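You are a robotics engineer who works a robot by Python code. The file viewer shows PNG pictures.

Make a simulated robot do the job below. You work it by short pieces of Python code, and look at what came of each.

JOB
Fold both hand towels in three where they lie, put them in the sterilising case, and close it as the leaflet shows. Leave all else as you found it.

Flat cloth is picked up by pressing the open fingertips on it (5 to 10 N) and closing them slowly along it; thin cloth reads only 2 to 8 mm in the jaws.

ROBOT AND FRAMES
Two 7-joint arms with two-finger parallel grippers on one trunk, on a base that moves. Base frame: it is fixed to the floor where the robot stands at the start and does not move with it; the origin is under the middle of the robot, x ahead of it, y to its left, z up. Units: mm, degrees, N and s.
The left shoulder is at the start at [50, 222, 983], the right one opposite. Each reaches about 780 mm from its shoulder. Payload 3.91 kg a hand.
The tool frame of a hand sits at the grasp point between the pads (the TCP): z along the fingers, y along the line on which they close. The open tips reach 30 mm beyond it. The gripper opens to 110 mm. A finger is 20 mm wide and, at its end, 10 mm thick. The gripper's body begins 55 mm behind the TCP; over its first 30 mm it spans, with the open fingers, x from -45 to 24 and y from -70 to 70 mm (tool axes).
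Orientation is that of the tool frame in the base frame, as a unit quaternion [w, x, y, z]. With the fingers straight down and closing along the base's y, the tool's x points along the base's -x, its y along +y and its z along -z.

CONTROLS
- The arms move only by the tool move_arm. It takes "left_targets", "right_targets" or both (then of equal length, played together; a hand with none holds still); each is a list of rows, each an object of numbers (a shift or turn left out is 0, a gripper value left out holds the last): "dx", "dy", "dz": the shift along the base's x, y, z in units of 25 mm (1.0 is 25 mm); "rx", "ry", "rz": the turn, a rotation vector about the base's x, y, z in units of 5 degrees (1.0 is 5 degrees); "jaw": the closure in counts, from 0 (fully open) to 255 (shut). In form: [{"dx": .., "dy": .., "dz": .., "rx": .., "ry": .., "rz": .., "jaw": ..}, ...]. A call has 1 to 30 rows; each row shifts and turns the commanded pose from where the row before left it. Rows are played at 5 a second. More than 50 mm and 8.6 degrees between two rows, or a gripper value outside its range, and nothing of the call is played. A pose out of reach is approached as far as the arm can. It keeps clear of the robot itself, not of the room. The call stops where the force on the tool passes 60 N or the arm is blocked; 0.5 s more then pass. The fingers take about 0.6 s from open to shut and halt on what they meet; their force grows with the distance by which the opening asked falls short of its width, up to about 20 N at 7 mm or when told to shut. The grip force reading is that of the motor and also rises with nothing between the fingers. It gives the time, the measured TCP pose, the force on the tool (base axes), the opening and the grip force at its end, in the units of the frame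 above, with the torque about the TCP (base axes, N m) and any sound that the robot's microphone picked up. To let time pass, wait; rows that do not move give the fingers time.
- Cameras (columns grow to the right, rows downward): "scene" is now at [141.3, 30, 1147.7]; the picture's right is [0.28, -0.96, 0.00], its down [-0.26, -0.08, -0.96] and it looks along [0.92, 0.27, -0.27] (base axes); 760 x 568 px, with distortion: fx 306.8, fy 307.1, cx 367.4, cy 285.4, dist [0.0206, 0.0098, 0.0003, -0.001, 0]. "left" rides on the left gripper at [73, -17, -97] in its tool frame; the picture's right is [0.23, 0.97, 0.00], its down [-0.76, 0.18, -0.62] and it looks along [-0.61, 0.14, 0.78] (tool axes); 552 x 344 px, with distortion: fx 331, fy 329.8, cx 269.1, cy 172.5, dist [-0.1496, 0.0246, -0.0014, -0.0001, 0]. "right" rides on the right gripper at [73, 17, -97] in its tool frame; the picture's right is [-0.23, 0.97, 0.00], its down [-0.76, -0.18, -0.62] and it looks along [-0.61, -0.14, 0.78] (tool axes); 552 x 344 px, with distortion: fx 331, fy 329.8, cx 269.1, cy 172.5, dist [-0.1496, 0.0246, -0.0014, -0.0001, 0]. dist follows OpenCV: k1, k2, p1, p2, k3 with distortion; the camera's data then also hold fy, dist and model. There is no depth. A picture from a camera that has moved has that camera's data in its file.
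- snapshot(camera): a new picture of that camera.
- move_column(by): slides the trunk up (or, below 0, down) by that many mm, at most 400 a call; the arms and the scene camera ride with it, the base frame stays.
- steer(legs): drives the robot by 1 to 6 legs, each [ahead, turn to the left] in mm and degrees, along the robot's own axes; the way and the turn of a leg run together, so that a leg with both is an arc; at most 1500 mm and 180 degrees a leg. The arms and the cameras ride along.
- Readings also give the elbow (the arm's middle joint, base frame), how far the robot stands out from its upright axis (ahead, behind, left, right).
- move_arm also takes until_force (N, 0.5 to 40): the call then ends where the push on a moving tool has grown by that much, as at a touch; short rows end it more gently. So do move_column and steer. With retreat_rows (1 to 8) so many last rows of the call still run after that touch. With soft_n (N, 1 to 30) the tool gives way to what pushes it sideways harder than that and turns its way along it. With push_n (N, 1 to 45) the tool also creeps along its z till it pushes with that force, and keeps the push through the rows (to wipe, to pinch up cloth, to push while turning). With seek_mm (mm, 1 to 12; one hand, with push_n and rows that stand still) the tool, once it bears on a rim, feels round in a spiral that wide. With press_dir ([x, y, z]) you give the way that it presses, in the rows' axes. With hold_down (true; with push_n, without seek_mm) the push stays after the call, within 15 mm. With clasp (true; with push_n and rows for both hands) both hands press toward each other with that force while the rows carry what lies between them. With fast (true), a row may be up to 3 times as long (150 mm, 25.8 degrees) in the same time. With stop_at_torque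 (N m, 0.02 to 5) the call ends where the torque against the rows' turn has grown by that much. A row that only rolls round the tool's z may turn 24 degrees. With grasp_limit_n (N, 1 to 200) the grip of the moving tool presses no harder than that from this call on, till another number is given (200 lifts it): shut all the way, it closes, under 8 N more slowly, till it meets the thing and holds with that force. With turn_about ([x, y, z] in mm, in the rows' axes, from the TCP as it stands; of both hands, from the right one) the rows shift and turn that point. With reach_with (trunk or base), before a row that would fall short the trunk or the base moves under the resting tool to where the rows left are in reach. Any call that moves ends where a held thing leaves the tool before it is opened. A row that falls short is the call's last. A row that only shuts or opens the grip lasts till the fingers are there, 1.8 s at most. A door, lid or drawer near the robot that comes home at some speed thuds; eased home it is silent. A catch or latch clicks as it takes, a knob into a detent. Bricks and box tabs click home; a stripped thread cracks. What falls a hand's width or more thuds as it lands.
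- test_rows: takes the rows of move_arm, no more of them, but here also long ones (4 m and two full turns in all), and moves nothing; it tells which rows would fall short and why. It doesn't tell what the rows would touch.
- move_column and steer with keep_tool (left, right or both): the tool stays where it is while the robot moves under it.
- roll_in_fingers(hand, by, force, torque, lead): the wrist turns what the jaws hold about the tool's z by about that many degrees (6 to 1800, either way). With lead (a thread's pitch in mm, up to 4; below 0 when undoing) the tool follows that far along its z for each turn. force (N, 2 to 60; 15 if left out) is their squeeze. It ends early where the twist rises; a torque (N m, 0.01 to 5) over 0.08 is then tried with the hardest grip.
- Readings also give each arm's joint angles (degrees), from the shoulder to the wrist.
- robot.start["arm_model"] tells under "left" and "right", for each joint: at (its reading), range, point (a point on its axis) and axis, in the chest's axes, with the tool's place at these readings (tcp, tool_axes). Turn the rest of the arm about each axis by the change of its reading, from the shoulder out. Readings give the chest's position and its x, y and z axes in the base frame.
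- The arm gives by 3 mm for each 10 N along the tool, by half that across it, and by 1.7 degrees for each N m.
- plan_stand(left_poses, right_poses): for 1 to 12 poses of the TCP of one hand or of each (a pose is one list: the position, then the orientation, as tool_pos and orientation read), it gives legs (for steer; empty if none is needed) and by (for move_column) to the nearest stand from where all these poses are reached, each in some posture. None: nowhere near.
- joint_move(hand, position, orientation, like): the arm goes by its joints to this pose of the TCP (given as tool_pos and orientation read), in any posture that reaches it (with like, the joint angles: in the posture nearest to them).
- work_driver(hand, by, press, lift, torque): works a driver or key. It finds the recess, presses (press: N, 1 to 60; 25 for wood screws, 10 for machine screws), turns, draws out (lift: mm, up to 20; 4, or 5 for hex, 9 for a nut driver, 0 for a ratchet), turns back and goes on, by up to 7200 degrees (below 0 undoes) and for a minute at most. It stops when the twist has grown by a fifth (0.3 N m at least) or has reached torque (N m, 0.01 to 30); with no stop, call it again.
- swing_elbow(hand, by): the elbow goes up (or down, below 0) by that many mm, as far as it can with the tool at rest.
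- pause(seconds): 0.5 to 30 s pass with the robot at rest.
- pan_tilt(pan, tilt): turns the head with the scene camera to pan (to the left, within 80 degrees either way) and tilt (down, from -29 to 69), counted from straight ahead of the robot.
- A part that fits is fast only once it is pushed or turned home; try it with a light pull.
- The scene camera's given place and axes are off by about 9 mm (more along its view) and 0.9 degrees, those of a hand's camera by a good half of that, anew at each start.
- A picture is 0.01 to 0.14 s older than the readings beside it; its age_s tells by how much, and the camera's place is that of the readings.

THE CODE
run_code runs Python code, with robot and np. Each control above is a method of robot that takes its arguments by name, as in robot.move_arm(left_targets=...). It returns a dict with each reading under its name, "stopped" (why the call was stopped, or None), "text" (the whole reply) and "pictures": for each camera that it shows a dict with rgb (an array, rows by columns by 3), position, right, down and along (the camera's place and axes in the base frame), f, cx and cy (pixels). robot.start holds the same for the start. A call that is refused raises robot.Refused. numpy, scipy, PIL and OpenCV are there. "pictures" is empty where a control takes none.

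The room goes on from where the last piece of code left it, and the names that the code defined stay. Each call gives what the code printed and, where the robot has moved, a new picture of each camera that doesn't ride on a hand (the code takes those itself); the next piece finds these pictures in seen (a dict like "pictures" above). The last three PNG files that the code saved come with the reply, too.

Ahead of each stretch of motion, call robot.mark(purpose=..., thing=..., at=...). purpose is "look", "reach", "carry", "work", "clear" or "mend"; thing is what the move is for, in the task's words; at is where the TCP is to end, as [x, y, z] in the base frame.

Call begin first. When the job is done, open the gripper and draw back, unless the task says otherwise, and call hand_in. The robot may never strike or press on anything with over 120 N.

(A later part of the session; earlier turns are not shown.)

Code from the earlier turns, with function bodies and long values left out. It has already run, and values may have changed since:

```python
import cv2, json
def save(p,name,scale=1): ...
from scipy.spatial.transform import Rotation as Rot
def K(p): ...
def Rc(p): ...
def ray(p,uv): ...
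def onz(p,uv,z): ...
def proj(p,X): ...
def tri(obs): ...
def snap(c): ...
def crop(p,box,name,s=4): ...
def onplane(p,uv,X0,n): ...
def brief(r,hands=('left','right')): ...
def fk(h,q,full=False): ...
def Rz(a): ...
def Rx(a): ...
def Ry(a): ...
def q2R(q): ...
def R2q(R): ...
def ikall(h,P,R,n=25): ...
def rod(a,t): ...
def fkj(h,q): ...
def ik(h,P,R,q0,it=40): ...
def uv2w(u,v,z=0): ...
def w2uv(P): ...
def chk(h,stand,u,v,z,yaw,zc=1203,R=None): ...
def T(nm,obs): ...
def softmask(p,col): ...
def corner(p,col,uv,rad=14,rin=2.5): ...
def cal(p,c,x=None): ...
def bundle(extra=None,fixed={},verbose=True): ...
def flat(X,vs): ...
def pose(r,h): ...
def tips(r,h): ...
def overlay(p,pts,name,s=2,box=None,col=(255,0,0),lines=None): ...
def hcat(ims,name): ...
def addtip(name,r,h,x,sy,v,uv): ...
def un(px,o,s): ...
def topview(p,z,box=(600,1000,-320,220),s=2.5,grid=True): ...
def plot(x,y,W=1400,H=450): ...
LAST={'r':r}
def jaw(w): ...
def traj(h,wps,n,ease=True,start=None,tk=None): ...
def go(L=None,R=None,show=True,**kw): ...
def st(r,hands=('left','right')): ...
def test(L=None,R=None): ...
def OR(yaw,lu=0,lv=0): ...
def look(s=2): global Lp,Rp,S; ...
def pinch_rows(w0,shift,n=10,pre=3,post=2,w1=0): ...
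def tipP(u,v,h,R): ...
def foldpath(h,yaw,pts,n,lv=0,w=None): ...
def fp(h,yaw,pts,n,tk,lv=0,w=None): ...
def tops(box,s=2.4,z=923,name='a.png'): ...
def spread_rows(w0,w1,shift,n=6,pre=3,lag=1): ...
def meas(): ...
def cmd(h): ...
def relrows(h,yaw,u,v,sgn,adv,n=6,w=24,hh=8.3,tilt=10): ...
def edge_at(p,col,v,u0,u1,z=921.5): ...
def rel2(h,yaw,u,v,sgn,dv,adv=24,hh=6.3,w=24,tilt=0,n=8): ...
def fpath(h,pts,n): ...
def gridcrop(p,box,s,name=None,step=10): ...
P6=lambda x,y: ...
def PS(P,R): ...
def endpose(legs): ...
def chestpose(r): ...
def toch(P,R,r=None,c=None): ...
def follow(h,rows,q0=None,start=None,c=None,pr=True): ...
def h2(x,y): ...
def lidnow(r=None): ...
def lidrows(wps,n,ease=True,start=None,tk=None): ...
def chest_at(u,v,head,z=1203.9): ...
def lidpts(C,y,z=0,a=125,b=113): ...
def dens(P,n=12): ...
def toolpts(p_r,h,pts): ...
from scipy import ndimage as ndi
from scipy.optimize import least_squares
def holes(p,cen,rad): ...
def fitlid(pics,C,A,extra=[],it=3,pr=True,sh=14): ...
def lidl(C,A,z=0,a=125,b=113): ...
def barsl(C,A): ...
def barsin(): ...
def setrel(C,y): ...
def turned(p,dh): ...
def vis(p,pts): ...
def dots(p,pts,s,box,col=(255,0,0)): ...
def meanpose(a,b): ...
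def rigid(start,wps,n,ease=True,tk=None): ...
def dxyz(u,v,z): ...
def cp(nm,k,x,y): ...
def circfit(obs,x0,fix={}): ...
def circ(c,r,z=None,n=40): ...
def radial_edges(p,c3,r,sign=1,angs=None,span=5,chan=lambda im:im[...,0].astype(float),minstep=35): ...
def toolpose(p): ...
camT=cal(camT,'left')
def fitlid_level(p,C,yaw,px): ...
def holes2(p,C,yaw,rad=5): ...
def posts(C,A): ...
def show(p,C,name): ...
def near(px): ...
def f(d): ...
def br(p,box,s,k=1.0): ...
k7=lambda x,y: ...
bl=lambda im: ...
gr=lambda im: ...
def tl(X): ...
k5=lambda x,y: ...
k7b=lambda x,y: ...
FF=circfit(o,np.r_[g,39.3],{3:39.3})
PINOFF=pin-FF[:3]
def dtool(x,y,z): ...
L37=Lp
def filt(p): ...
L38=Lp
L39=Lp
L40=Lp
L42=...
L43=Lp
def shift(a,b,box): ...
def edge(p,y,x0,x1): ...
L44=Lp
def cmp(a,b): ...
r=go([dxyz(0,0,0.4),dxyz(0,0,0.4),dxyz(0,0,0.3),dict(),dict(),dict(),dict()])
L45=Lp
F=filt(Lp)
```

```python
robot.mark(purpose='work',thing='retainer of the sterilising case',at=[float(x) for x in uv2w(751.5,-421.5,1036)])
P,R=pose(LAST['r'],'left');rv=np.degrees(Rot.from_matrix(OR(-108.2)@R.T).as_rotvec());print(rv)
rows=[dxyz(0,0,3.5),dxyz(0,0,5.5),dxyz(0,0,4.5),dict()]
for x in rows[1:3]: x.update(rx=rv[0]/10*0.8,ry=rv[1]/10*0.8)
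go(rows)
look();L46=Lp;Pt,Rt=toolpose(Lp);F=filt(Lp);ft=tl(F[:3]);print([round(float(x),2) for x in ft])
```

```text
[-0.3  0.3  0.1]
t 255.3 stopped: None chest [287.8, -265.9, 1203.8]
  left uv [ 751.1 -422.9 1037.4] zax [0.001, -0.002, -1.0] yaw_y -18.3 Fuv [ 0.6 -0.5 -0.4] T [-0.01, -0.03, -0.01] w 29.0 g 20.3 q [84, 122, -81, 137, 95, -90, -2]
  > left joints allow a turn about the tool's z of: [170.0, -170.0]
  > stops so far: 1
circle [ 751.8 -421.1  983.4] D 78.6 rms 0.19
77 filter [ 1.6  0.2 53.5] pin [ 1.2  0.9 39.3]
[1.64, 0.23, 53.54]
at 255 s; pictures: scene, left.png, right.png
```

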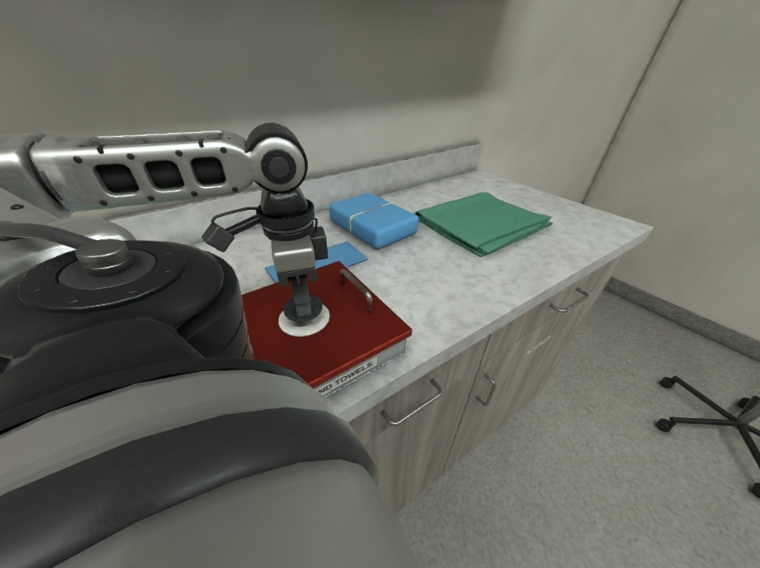

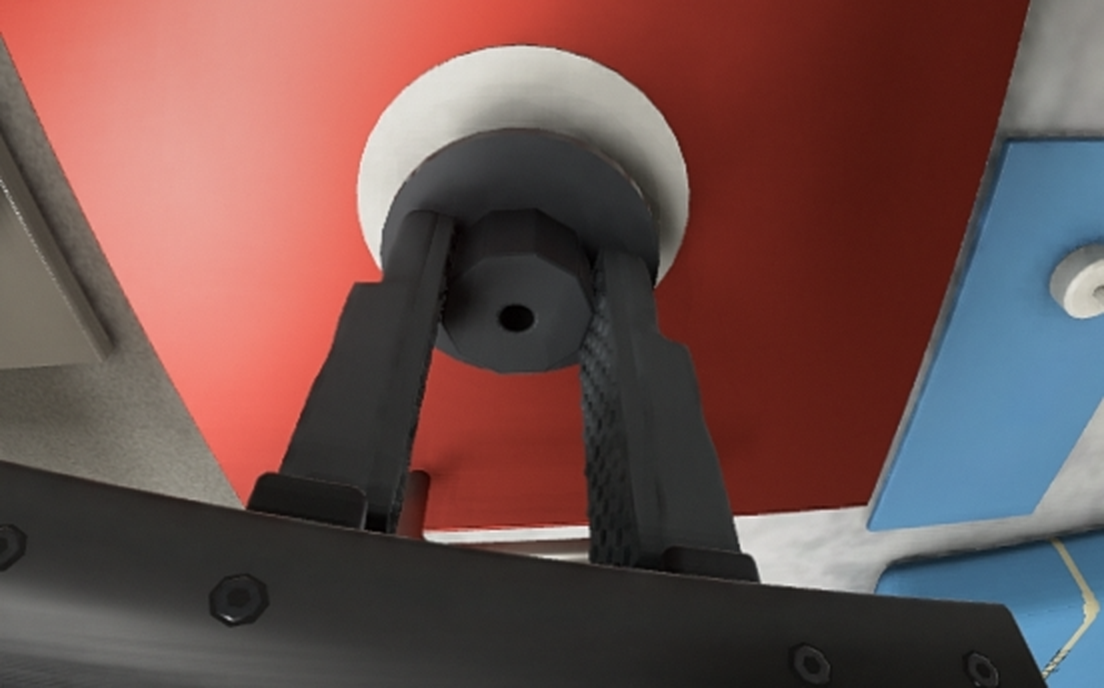

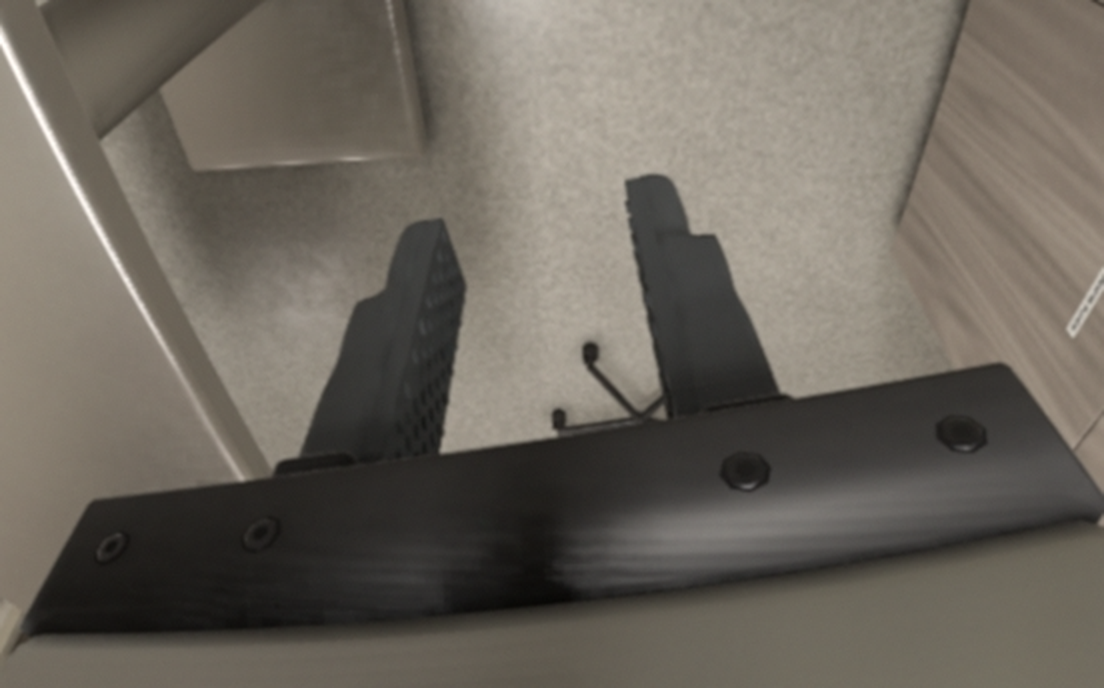

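```python
robot.mark(purpose='work',thing='retainer of the sterilising case',at=[float(x) for x in uv2w(751.5,-421.5,1019)])
r=go([dtool(0,0.05,3),dtool(0,0,4),dtool(0,0,4),dtool(0,0,3)],until_force=8)
look();Pt,Rt=toolpose(Lp);F14=filt(Lp)
if tl(F14[:3])[2]<42:
    r=go([dict()]*3,push_n=12)
    look();L47=Lp;Pt,Rt=toolpose(Lp);F=filt(Lp);print([round(float(x),2) for x in tl(F[:3])])
    r=go([dict(rz=-1.0)]+[dict(rz=-1.6)]*11,push_n=10,stop_at_torque=0.3)
    look();L48=Lp;Pt,Rt=toolpose(Lp);F=filt(Lp);print([round(float(x),2) for x in tl(F[:3])])
```

```text
t 256.6 stopped: None chest [287.8, -265.9, 1203.8]
  left uv [ 749.8 -422.1 1022.3] zax [0.002, 0.001, -1.0] yaw_y -18.3 Fuv [-0.2 -0.2 -0.9] T [0.0, 0.0, 0.0] w 29.0 g 20.1 q [83, 122, -83, 137, 93, -87, -2]
  > left joints allow a turn about the tool's z of: [170.0, -170.0]
  > stops so far: 1
circle [ 750.5 -421.6  983.4] D 78.6 rms 0.54
97 filter [ 1.6  0.5 39.3] pin [ 1.2  1.2 25.1]
t 257.4 stopped: None chest [287.2, -265.1, 1204.1]
  left uv [ 750.1 -422.4 1019.9] zax [0.003, -0.0, -1.0] yaw_y -18.3 Fuv [ 2.2  2.8 14.5] T [0.15, 0.07, -0.02] w 29.0 g 20.1 q [82, 122, -84, 137, 92, -87, -2]
  > left_mean force: [2.1, 0.7, 8.43]
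  > right_mean force: [0.16, -0.03, -0.07]
  > left joints allow a turn about the tool's z of: [170.0, -170.0]
  > stops so far: 1
circle [ 750.8 -421.9  983.1] D 78.6 rms 0.97
97 filter [ 1.5  0.1 38.1] pin [ 1.   0.9 23.9]
[1.5, 0.13, 38.07]
t 260.3 stopped: None chest [287.5, -265.3, 1203.8]
  left uv [ 749.9 -422.2 1019.7] zax [0.002, -0.0, -1.0] yaw_y -110.9 Fuv [1.7 1.9 8.3] T [0.05, 0.08, 0.03] w 29.0 g 19.7 q [78, 122, -81, 137, 93, -85, -95]
  > left joints allow a turn about the tool's z of: [70.0, -260.0]
  > stops so far: 1
circle [ 751.2 -422.8  983.9] D 78.6 rms 0.97
67 filter [ 0.4 -0.3 38. ] pin [ 1.2  0.  23.8]
[0.37, -0.35, 37.99]
at 260 s; pictures: scene, left.png, right.png
```

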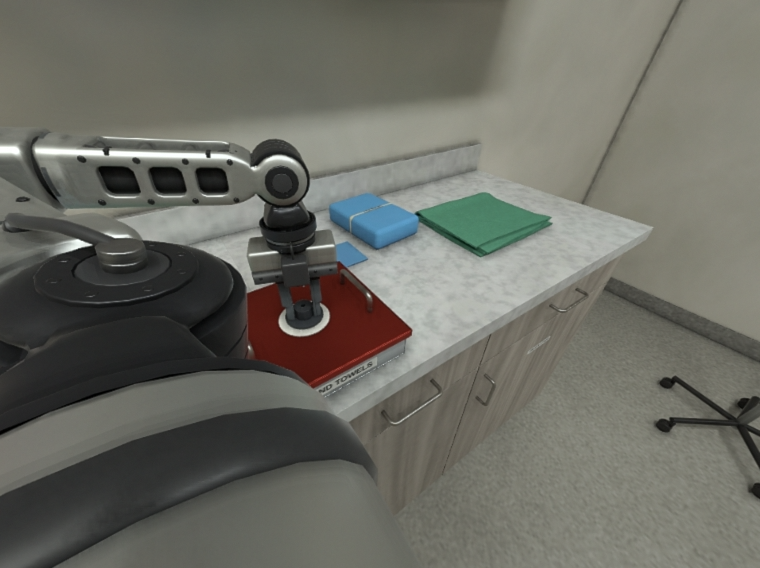

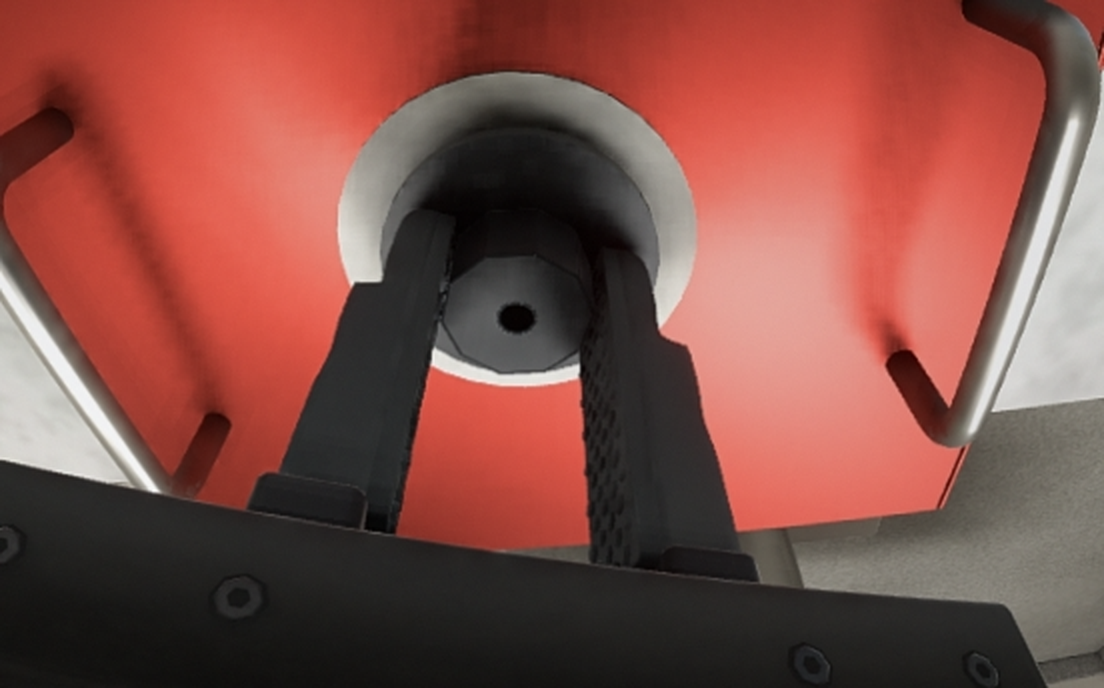

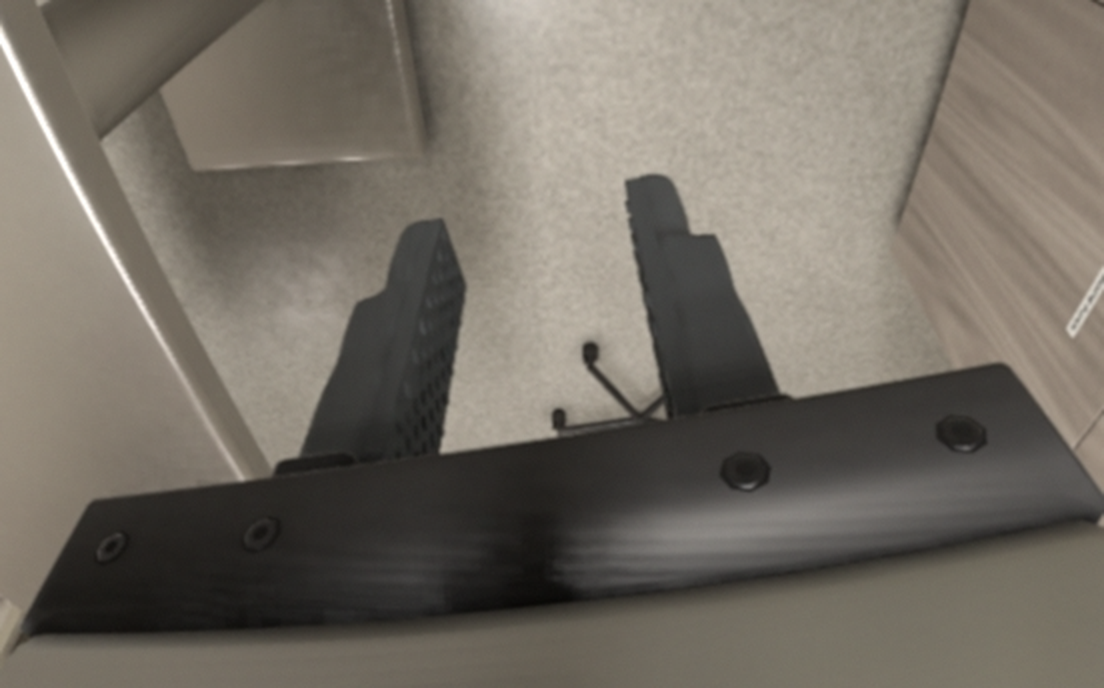

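```python
def toolpic(p):
    q=dict(camT);q['rgb']=p['rgb'];return q
def filt2(p,c0=(1.2,0.1,38.0),r=39.3):
    q=toolpic(p);im=p['rgb'].astype(float);c0=np.array(c0);pts=[]
    for a in np.arange(0,360,1.5):
        d=np.array([np.cos(np.radians(a)),np.sin(np.radians(a)),0]);rs=np.linspace(r-3,r+3,61);px=proj(q,c0+rs[:,None]*d)
        v=np.stack([ndi.map_coordinates(im[...,k],[px[:,1],px[:,0]],order=1) for k in range(3)],1)
        i,o=v[:10].mean(0),v[-10:].mean(0)
        if o[0]<1.35*o[1] or i[1]<110 or i[0]>1.15*i[1] or i[1]-o[1]<40: continue
        g=v[:,1];k=np.nonzero(g<(i[1]+o[1])/2)[0][0];t=(g[k-1]-(i[1]+o[1])/2)/(g[k-1]-g[k]);pts.append(px[k-1]+t*(px[k]-px[k-1]))
    pts=np.array(pts)
    def f(x): X=onz(q,pts,x[2]);return np.hypot(X[:,0]-x[0],X[:,1]-x[1])-r
    s=least_squares(f,c0,loss='cauchy',f_scale=0.15);return [round(float(v),2) for v in s.x],len(pts),round(float(np.median(np.abs(s.fun))),3)
for nm in('L37','L38','L39','L42','L43','L44','L47','L48'): print(nm,filt2(globals()[nm]))
hcat([br(L47,(160,20,360,205),4,1.6),br(L48,(160,20,360,205),4,1.6)],'a.png')
S=cal(snap('scene'),'scene');br(S,(268,285,340,345),16,1.8).save('b.png')
```

```text
L37 ([1.67, 0.06, 37.9], 185, 0.058)
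L38 ([1.68, 0.05, 37.9], 185, 0.056)
L39 ([1.67, 0.07, 37.88], 185, 0.061)
L42 ([1.61, 0.13, 37.89], 185, 0.053)
L43 ([1.6, 0.12, 37.79], 185, 0.07)
L44 ([1.58, 0.12, 37.8], 185, 0.072)
L47 ([1.52, 0.12, 37.9], 185, 0.06)
L48 ([0.46, -0.33, 37.65], 152, 0.066)
at 260 s; pictures: a.png, b.png
```

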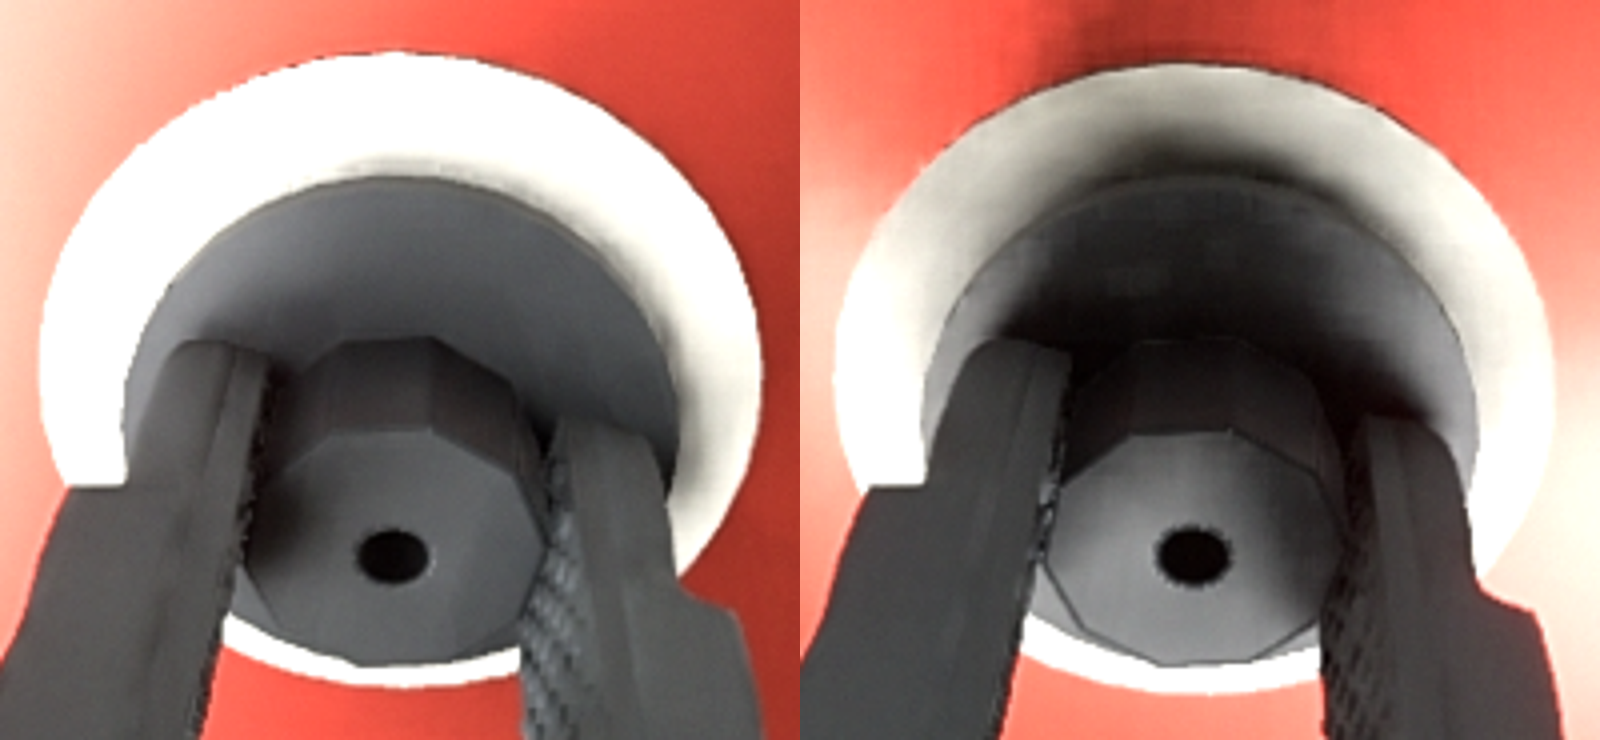

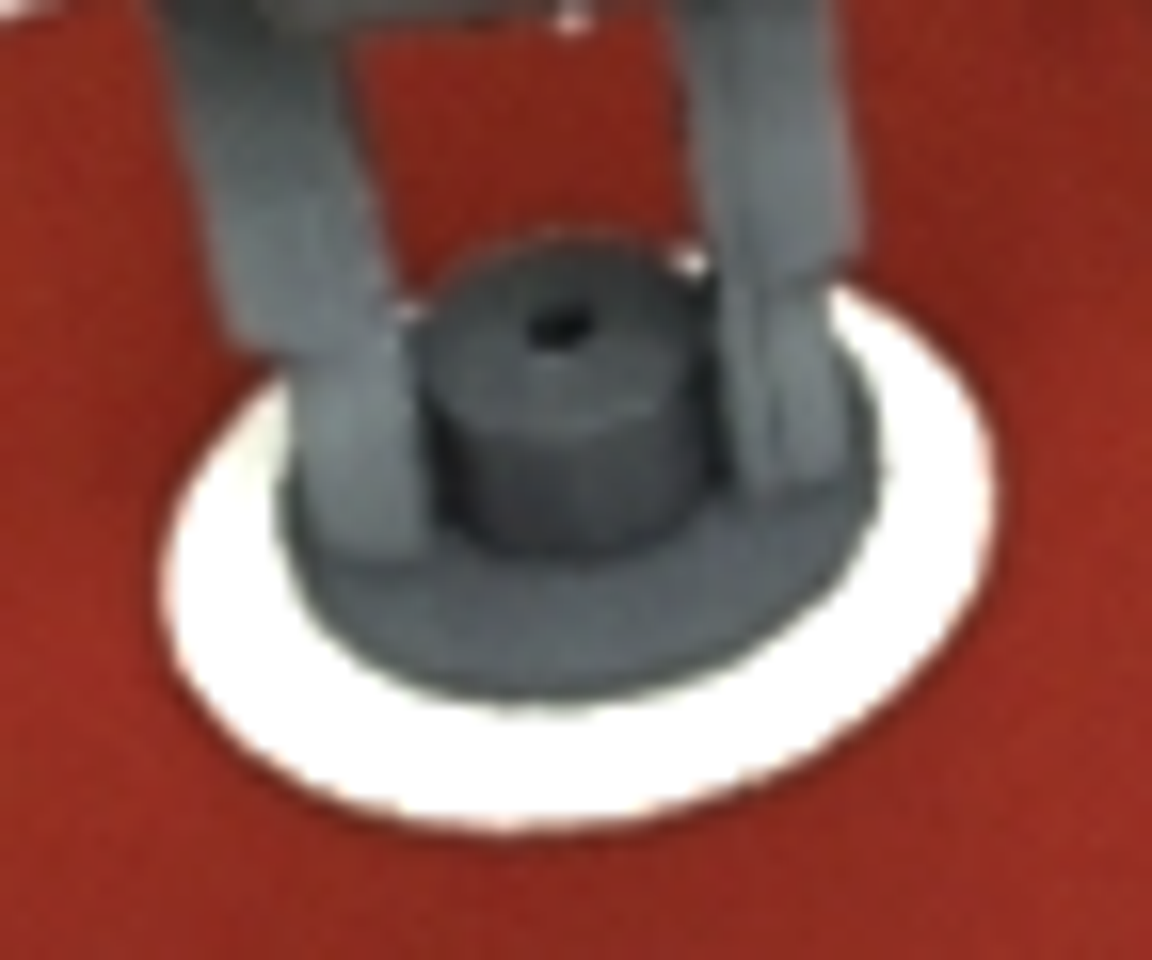

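```python
def edges_s(p,c,r,angs,span,sign):
    im=p['rgb'].astype(float)[...,1];out=[]
    for a in angs:
        d=np.array([np.cos(np.radians(a)),np.sin(np.radians(a)),0]);rs=np.linspace(r-span,r+span,81);px=proj(p,c+rs[:,None]*d)
        g=ndi.map_coordinates(im,[px[:,1],px[:,0]],order=3);gg=-sign*np.gradient(g);k=gg.argmax()
        if sign*(g[max(k-18,0)]-g[min(k+18,80)])>55 and 3<k<77: out.append((p,px[k]))
    return out
Sa=S;dirc=np.degrees(np.arctan2(*(Sa['position']-FF[:3])[[1,0]]))
c0=onz(Sa,[(268+578/16-.5,285+540/16-.5)],983.5)[0];print(w2uv(c0))
oF=edges_s(Sa,c0,39.3,dirc+np.arange(-110,111,5),5,1);a=circfit(oF,np.r_[c0,39.3],{2:983.0});print(len(oF))
Fc=a[:3].copy()
# flange: near half only, as the edge between the dark flange and the white filter
oR=edges_s(Sa,Fc+[0,0,2],29.5,dirc+np.arange(-80,81,5),6,-1);print(len(oR))
for gp in(0,1,2,3,4,5):
    b=circfit(oR,np.r_[Fc,29.5],{2:983.5+gp,3:29.5});print('   gap',gp,'centre offset',w2uv(b[:3]-Fc)[:2])
print('expected',w2uv(PINOFF)[:2])
ln=[circ(Fc,39.3)]+[circ(Fc+[PINOFF[0],PINOFF[1],0.5+gp],29.5) for gp in(0,4)]
overlay(Sa,None,'a.png',16,(268,285,340,345),lines=ln)
```

```text
[ 747.2 -419.7  983.5]
circle [ 749.8 -421.6  983. ] D 80.3 rms 0.11
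45
33
circle [ 752.2 -423.1  983.5] D 59.0 rms 0.09
   gap 0 centre offset [ 2.4 -1.5]
circle [ 751.2 -422.8  984.5] D 59.0 rms 0.09
   gap 1 centre offset [ 1.5 -1.2]
circle [ 750.3 -422.5  985.5] D 59.0 rms 0.09
   gap 2 centre offset [ 0.5 -0.9]
circle [ 749.4 -422.2  986.5] D 59.0 rms 0.1
   gap 3 centre offset [-0.4 -0.6]
circle [ 748.5 -421.9  987.5] D 59.0 rms 0.11
   gap 4 centre offset [-1.3 -0.3]
circle [ 747.5 -421.6  988.5] D 59.0 rms 0.12
   gap 5 centre offset [-2.3 -0. ]
expected [ 0.5 -0.6]
at 260 s; pictures: a.png
```

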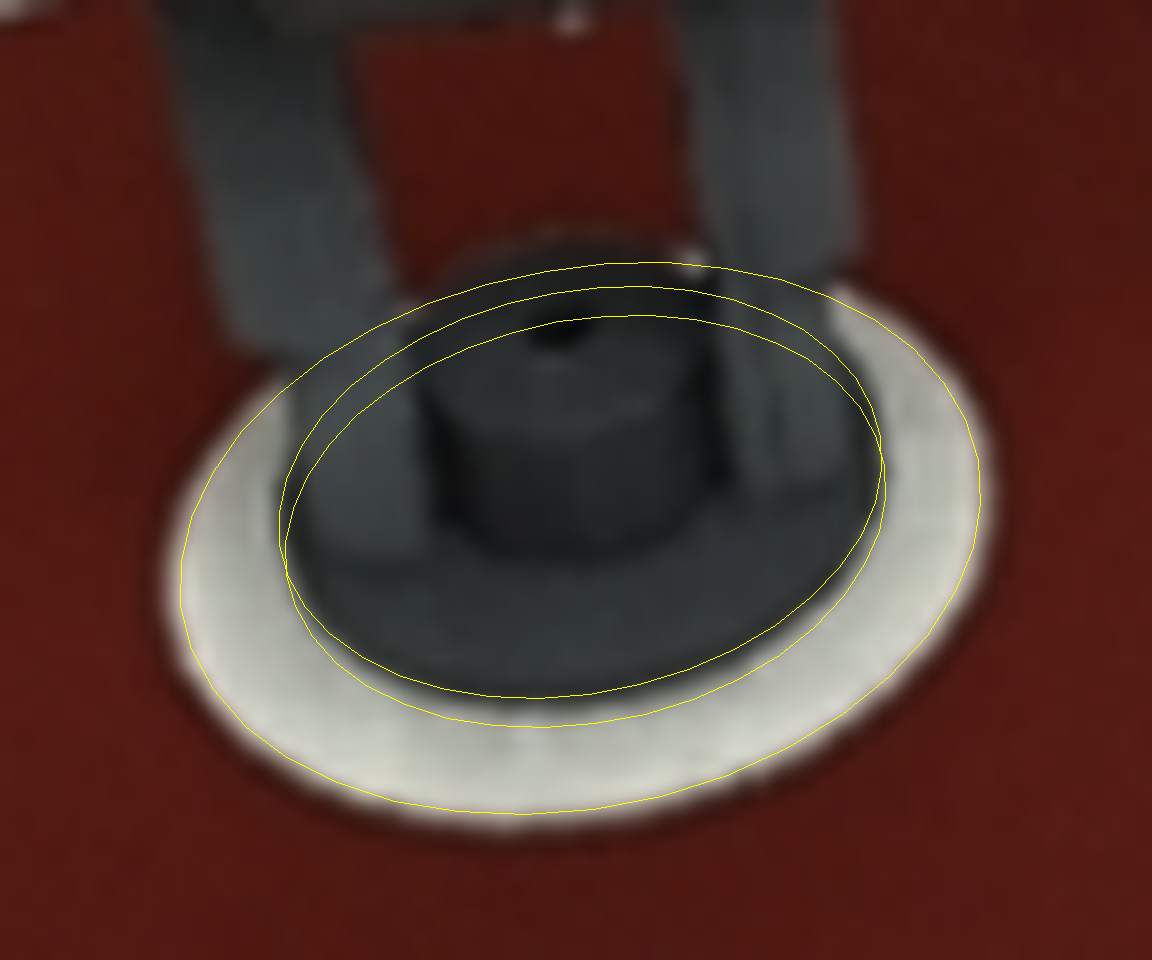

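```python
robot.mark(purpose='work',thing='retainer of the sterilising case',at=[float(x) for x in uv2w(751.5,-421.5,1019)])
r=go([dict(rz=-1.6)]+[dict(rz=-2.4)]*4+[dict(rz=-1.6)],push_n=8,stop_at_torque=0.3)
look();L49=Lp;print(filt2(L49,(0.4,0.3,37.5)))
```

```text
t 261.9 stopped: None chest [287.7, -265.5, 1203.8]
  left uv [ 750.1 -422.1 1019.5] zax [0.0, -0.003, -1.0] yaw_y -175.0 Fuv [1.7 2.2 5.6] T [0.08, 0.09, 0.02] w 29.0 g 19.7 q [76, 123, -80, 137, 94, -83, -159]
  > left joints allow a turn about the tool's z of: [10.0, -330.0]
  > stops so far: 1
([0.07, 0.31, 37.44], 185, 0.059)
at 262 s; pictures: scene, left.png, right.png
```

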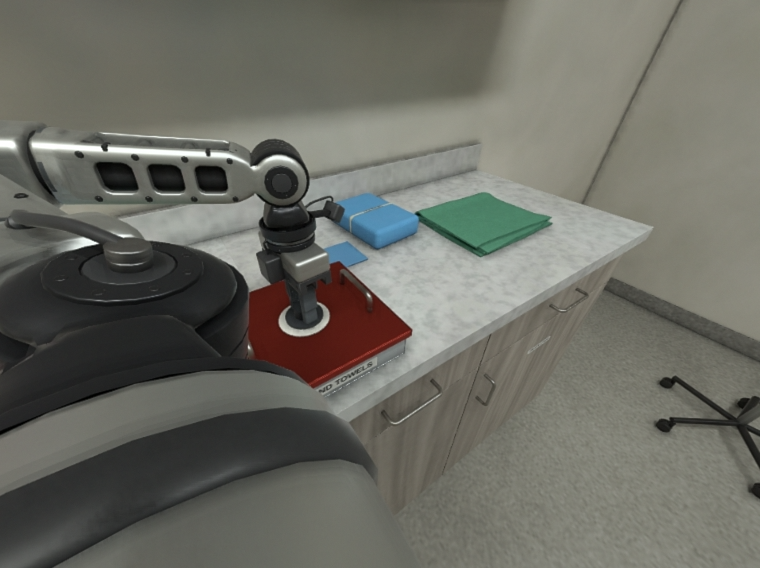

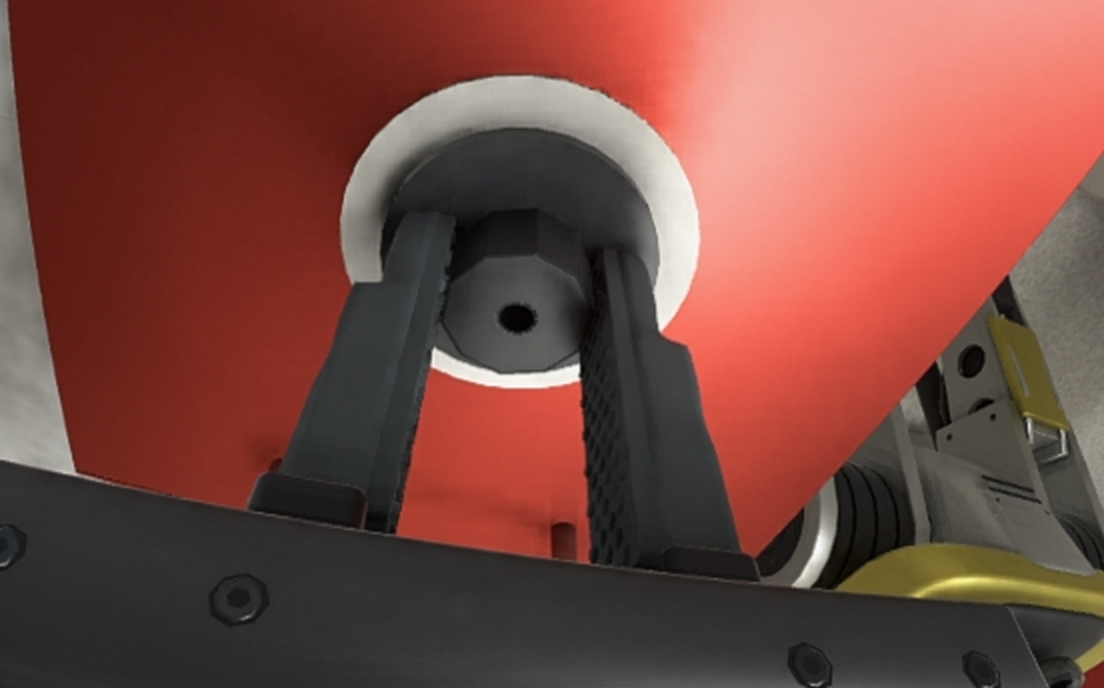

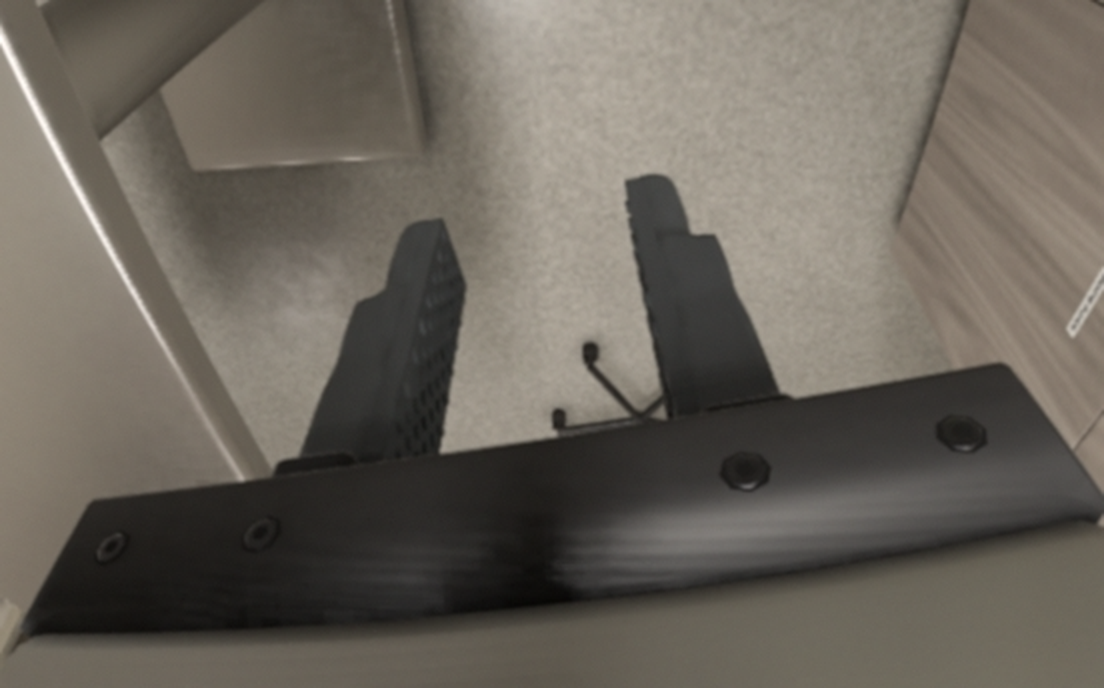

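```python
robot.mark(purpose='work',thing='retainer of the sterilising case',at=[float(x) for x in uv2w(751,-422,1020.5)])
rows=[dxyz(0.2,0.3,2.2),dict(jaw=jaw(39))]+[dict(rz=2.4,dz=1.2/25),dict(rz=4.2,dz=1.0/25)]+[dict(rz=4.5)]*6+[dict(rz=2.4)]
go(rows)
look();L50=Lp
r=robot.roll_in_fingers(hand='left',by=800,force=15,torque=0.25,lead=1.0);LAST['r']=r;st(r,['left']);print(r['text'][-500:])
look();L51=Lp;S51=S
```

```text
t 264.6 stopped: None chest [285.8, -266.4, 1202.9]
  left uv [ 749.4 -422.7 1021.3] zax [-0.0, 0.003, -1.0] yaw_y 5.2 Fuv [ 0.7  0.3 -0.4] T [0.01, -0.01, 0.03] w 38.9 g 0.0 q [70, 123, -76, 137, 96, -80, 21]
  > left joints allow a turn about the tool's z of: [190.0, -150.0]
  > stops so far: 1
t 295.0 stopped: None chest [285.9, -266.4, 1202.9]
  left uv [ 750.  -422.8 1019. ] zax [-0.007, -0.007, -1.0] yaw_y -75.9 Fuv [ 0.6  0.3 -0.3] T [0.01, 0.01, -0.03] w 45.2 g 0.1 q [43, 130, -62, 137, 103, -62, -64]
  > left_mean force: [-0.03, 0.1, 0.44]
  > right_mean force: [0.17, -0.12, -0.22]
  > stops so far: 1
  > fingers rolled: 800.0
  > strokes: 6
e: [0.01, -0.03, 0.02]
right_grip_width: 39.9
right_grip_force: 0.0
right_joint angles: [96.1, 63.1, -79.6, 101.2, 90.9, -102.5, 27.1]
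right_elbow: [-218.6, -379.8, 1221.9]
trunk travel left (down, up): [-445.0, 37.0]
robot x, y, heading: [290.1, -265.9, -100.1]
stands out: [487.0, 293.0, 529.0, 544.0]
chest position: [285.9, -266.4, 1202.9]
chest axes: [[-0.1764, -0.9843, 0.0], [0.9843, -0.1764, 0.0], [0.0, 0.0, 1.0]]
head pan, tilt: [57.9, 38.1]
stops so far: 1
fingers rolled: 800.0
strokes: 6
at 295 s; pictures: scene, left.png, right.png
```

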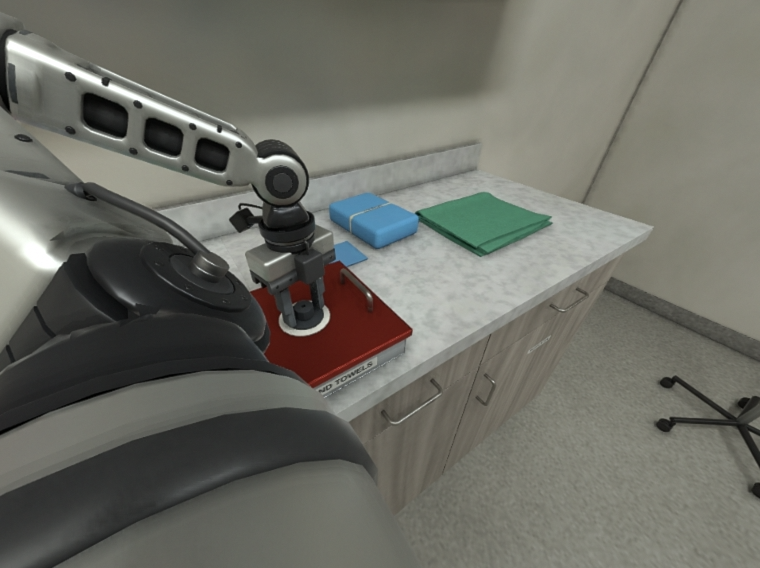

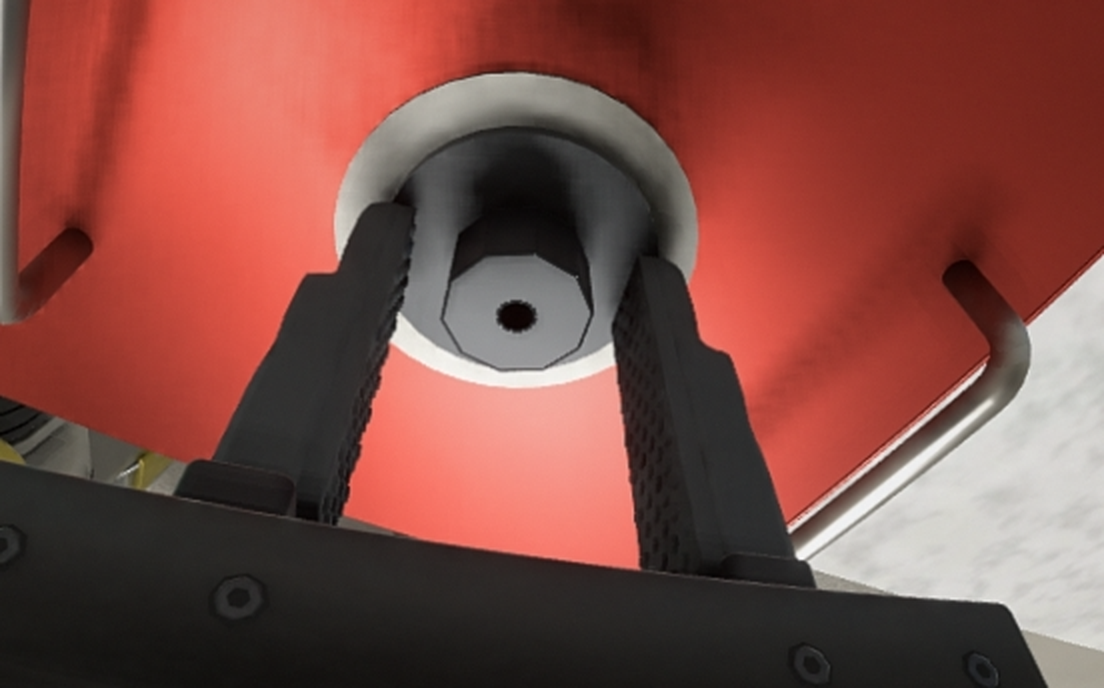

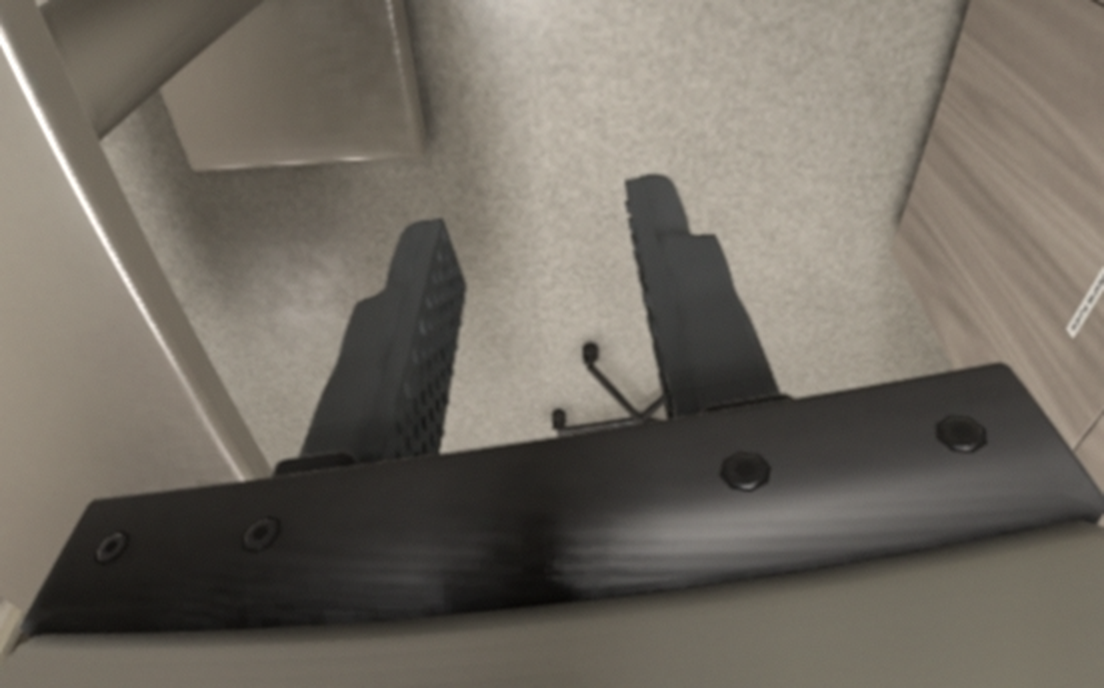

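```python
print('elbow',w2uv(LAST['r']['left_elbow']))
def bore(p):
    im=p['rgb'].astype(float).mean(2);w=im[147:171,244:274];ring=np.median(np.r_[w[0],w[-1],w[:,0],w[:,-1]]);d=np.clip(ring*0.6-w,0,None)>0
    lab,n=ndi.label(d);m=lab==lab[11,14];yy,xx=np.nonzero(m);return np.array([244+xx.mean(),147+yy.mean()]),m.sum()
for nm,c in(('L47',(1.5,.1,38)),('L49',(0,.3,37.5)),('L50',(1.5,.5,39)),('L51',(1,0,37))):
    p=globals()[nm];f=filt2(p,c);b=bore(p);print(nm,f,[round(float(x),2) for x in b[0]],b[1])
hcat([br(L50,(160,20,360,205),4,1.5),br(L51,(160,20,360,205),4,1.2)],'a.png')
def scenegap(Sa):
    oF=edges_s(Sa,Fc,39.3,dirc+np.arange(-110,111,5),5,1);a=circfit(oF,np.r_[Fc,39.3],{2:983.0});F=a[:3].copy()
    oR=edges_s(Sa,F+[0,0,1],29.5,dirc+np.arange(-60,61,4),6,-1);print(len(oF),len(oR))
    for gp in(0,1,2):
        b=circfit(oR,np.r_[F,29.5],{2:983.5+gp,3:29.5});print('   gap',gp,'centre offset',w2uv(b[:3]-F)[:2])
scenegap(S51)
hcat([br(Sa,(268,285,340,345),10,1.3),br(S51,(268,285,340,345),10,1.3)],'b.png')
```

```text
elbow [ 788.1 -165.6 1339.6]
L47 ([1.51, 0.12, 37.89], 185, 0.064) [257.5, 158.75] 199
L49 ([0.07, 0.31, 37.45], 184, 0.065) [258.15, 158.79] 226
L50 ([1.74, 0.94, 38.6], 176, 0.06) [258.95, 156.71] 185
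L51 ([0.71, -0.48, 36.69], 153, 0.098) [257.83, 157.45] 250
circle [ 749.5 -422.3  983. ] D 80.4 rms 0.12
45 31
circle [ 750.  -422.9  983.5] D 59.0 rms 0.19
   gap 0 centre offset [ 0.5 -0.6]
circle [ 749.1 -422.6  984.5] D 59.0 rms 0.19
   gap 1 centre offset [-0.5 -0.3]
circle [ 748.1 -422.3  985.5] D 59.0 rms 0.18
   gap 2 centre offset [-1.4  0. ]
at 295 s; pictures: a.png, b.png
```

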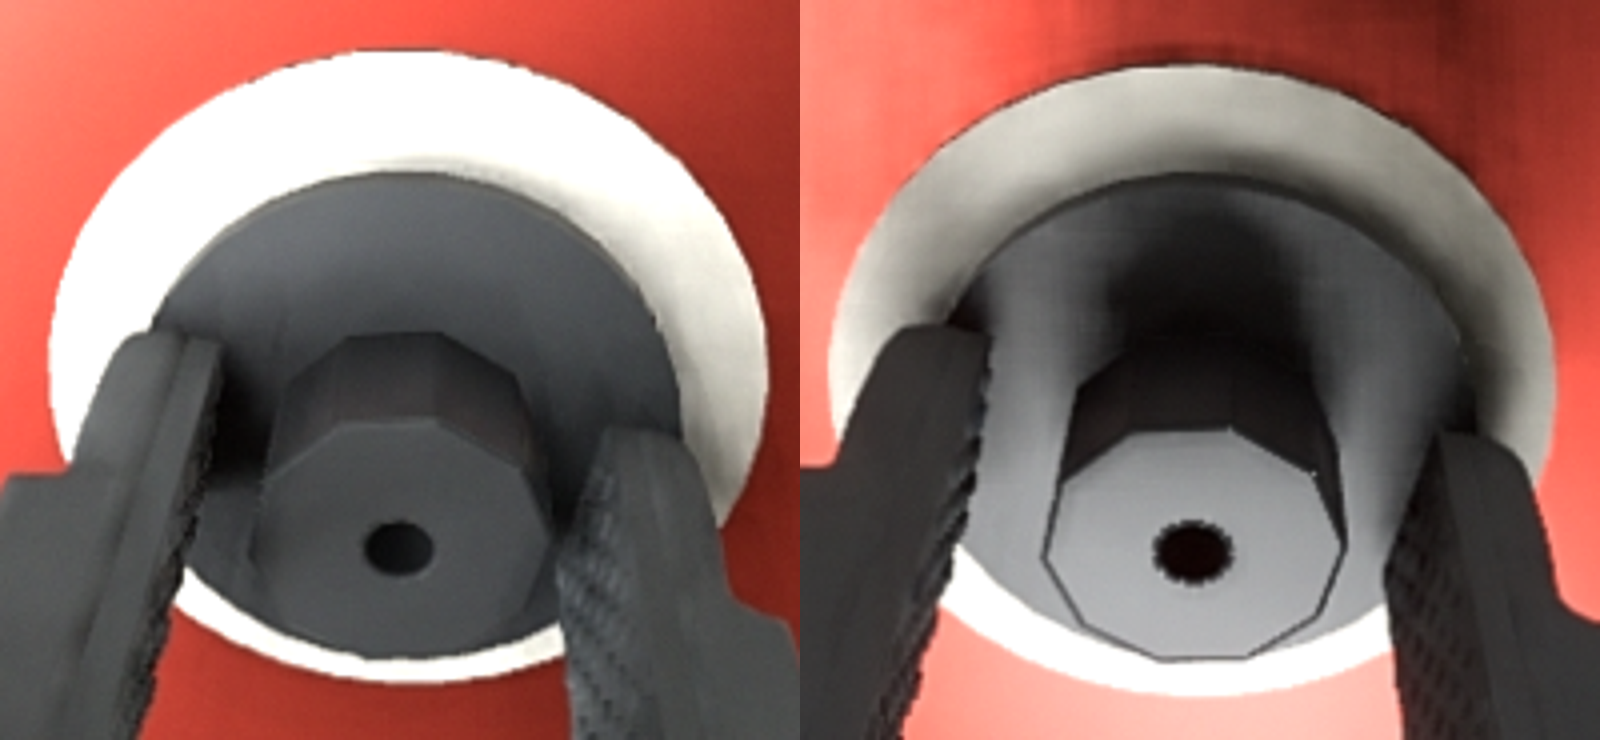

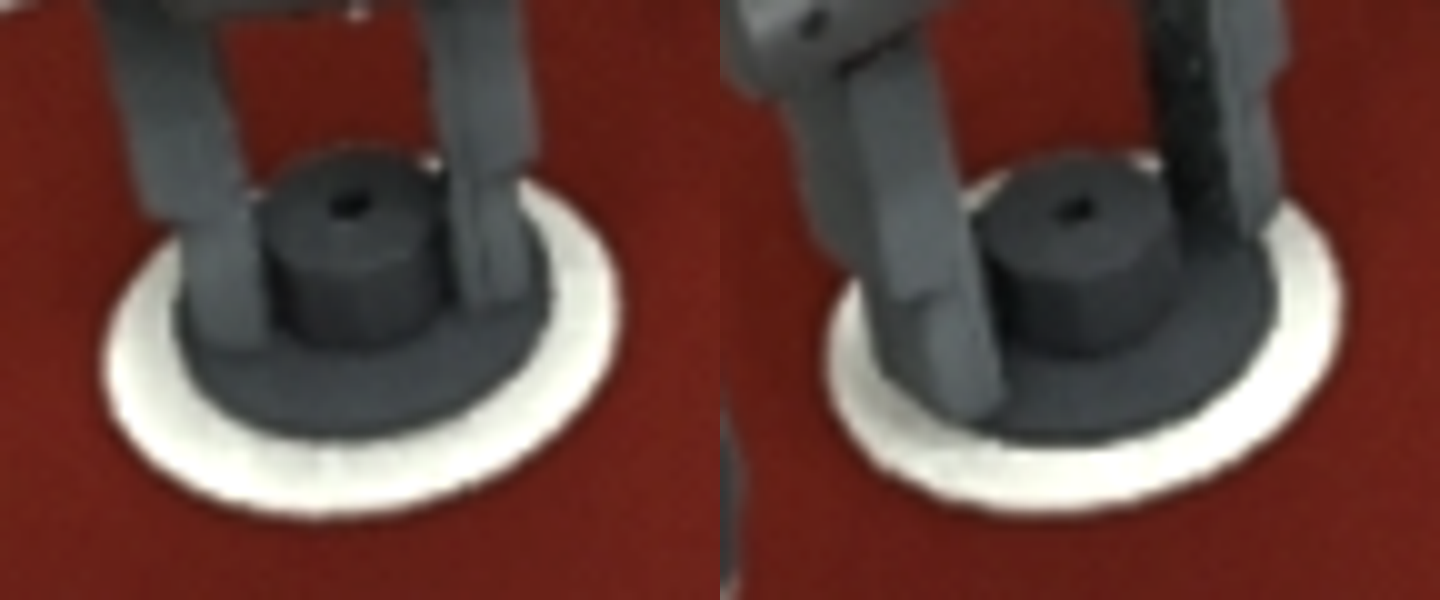

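```python
robot.mark(purpose='work',thing='retainer of the sterilising case',at=[float(x) for x in uv2w(750,-422.5,1018.5)])
r=robot.roll_in_fingers(hand='left',by=360,force=15,torque=0.25,lead=1.0);LAST['r']=r;st(r,['left']);print(w2uv(r['left_elbow']))
look();L52=Lp;S52=S
print(filt2(L52,(1,0,36)),bore(L52));scenegap(S52)
```

```text
t 313.1 stopped: the twist at the wrist rose to the torque asked for chest [285.9, -266.4, 1202.9]
  left uv [ 750.2 -421.3 1018.4] zax [-0.004, -0.001, -1.0] yaw_y 103.4 Fuv [ 0.2 -0.3  0.5] T [0.0, 0.02, -0.03] w 45.0 g 0.1 q [18, 141, -54, 137, 116, -42, 107]
  > left_mean force: [-0.57, 0.27, 0.11]
  > right_mean force: [-0.03, -0.09, 0.02]
  > stops so far: 1
  > fingers rolled: 119.0
  > strokes: 5
[ 748.2 -224.4 1419.4]
([0.05, 1.15, 35.22], 162, 0.081) (array([257.4, 159.5]), np.int64(168))
circle [ 750.6 -421.8  983. ] D 80.3 rms 0.12
45 29
circle [ 750.9 -422.3  983.5] D 59.0 rms 0.14
   gap 0 centre offset [ 0.3 -0.5]
circle [ 750.  -422.   984.5] D 59.0 rms 0.14
   gap 1 centre offset [-0.7 -0.2]
circle [ 749.  -421.7  985.5] D 59.0 rms 0.14
   gap 2 centre offset [-1.6  0.1]
at 313 s; pictures: scene, left.png, right.png
```

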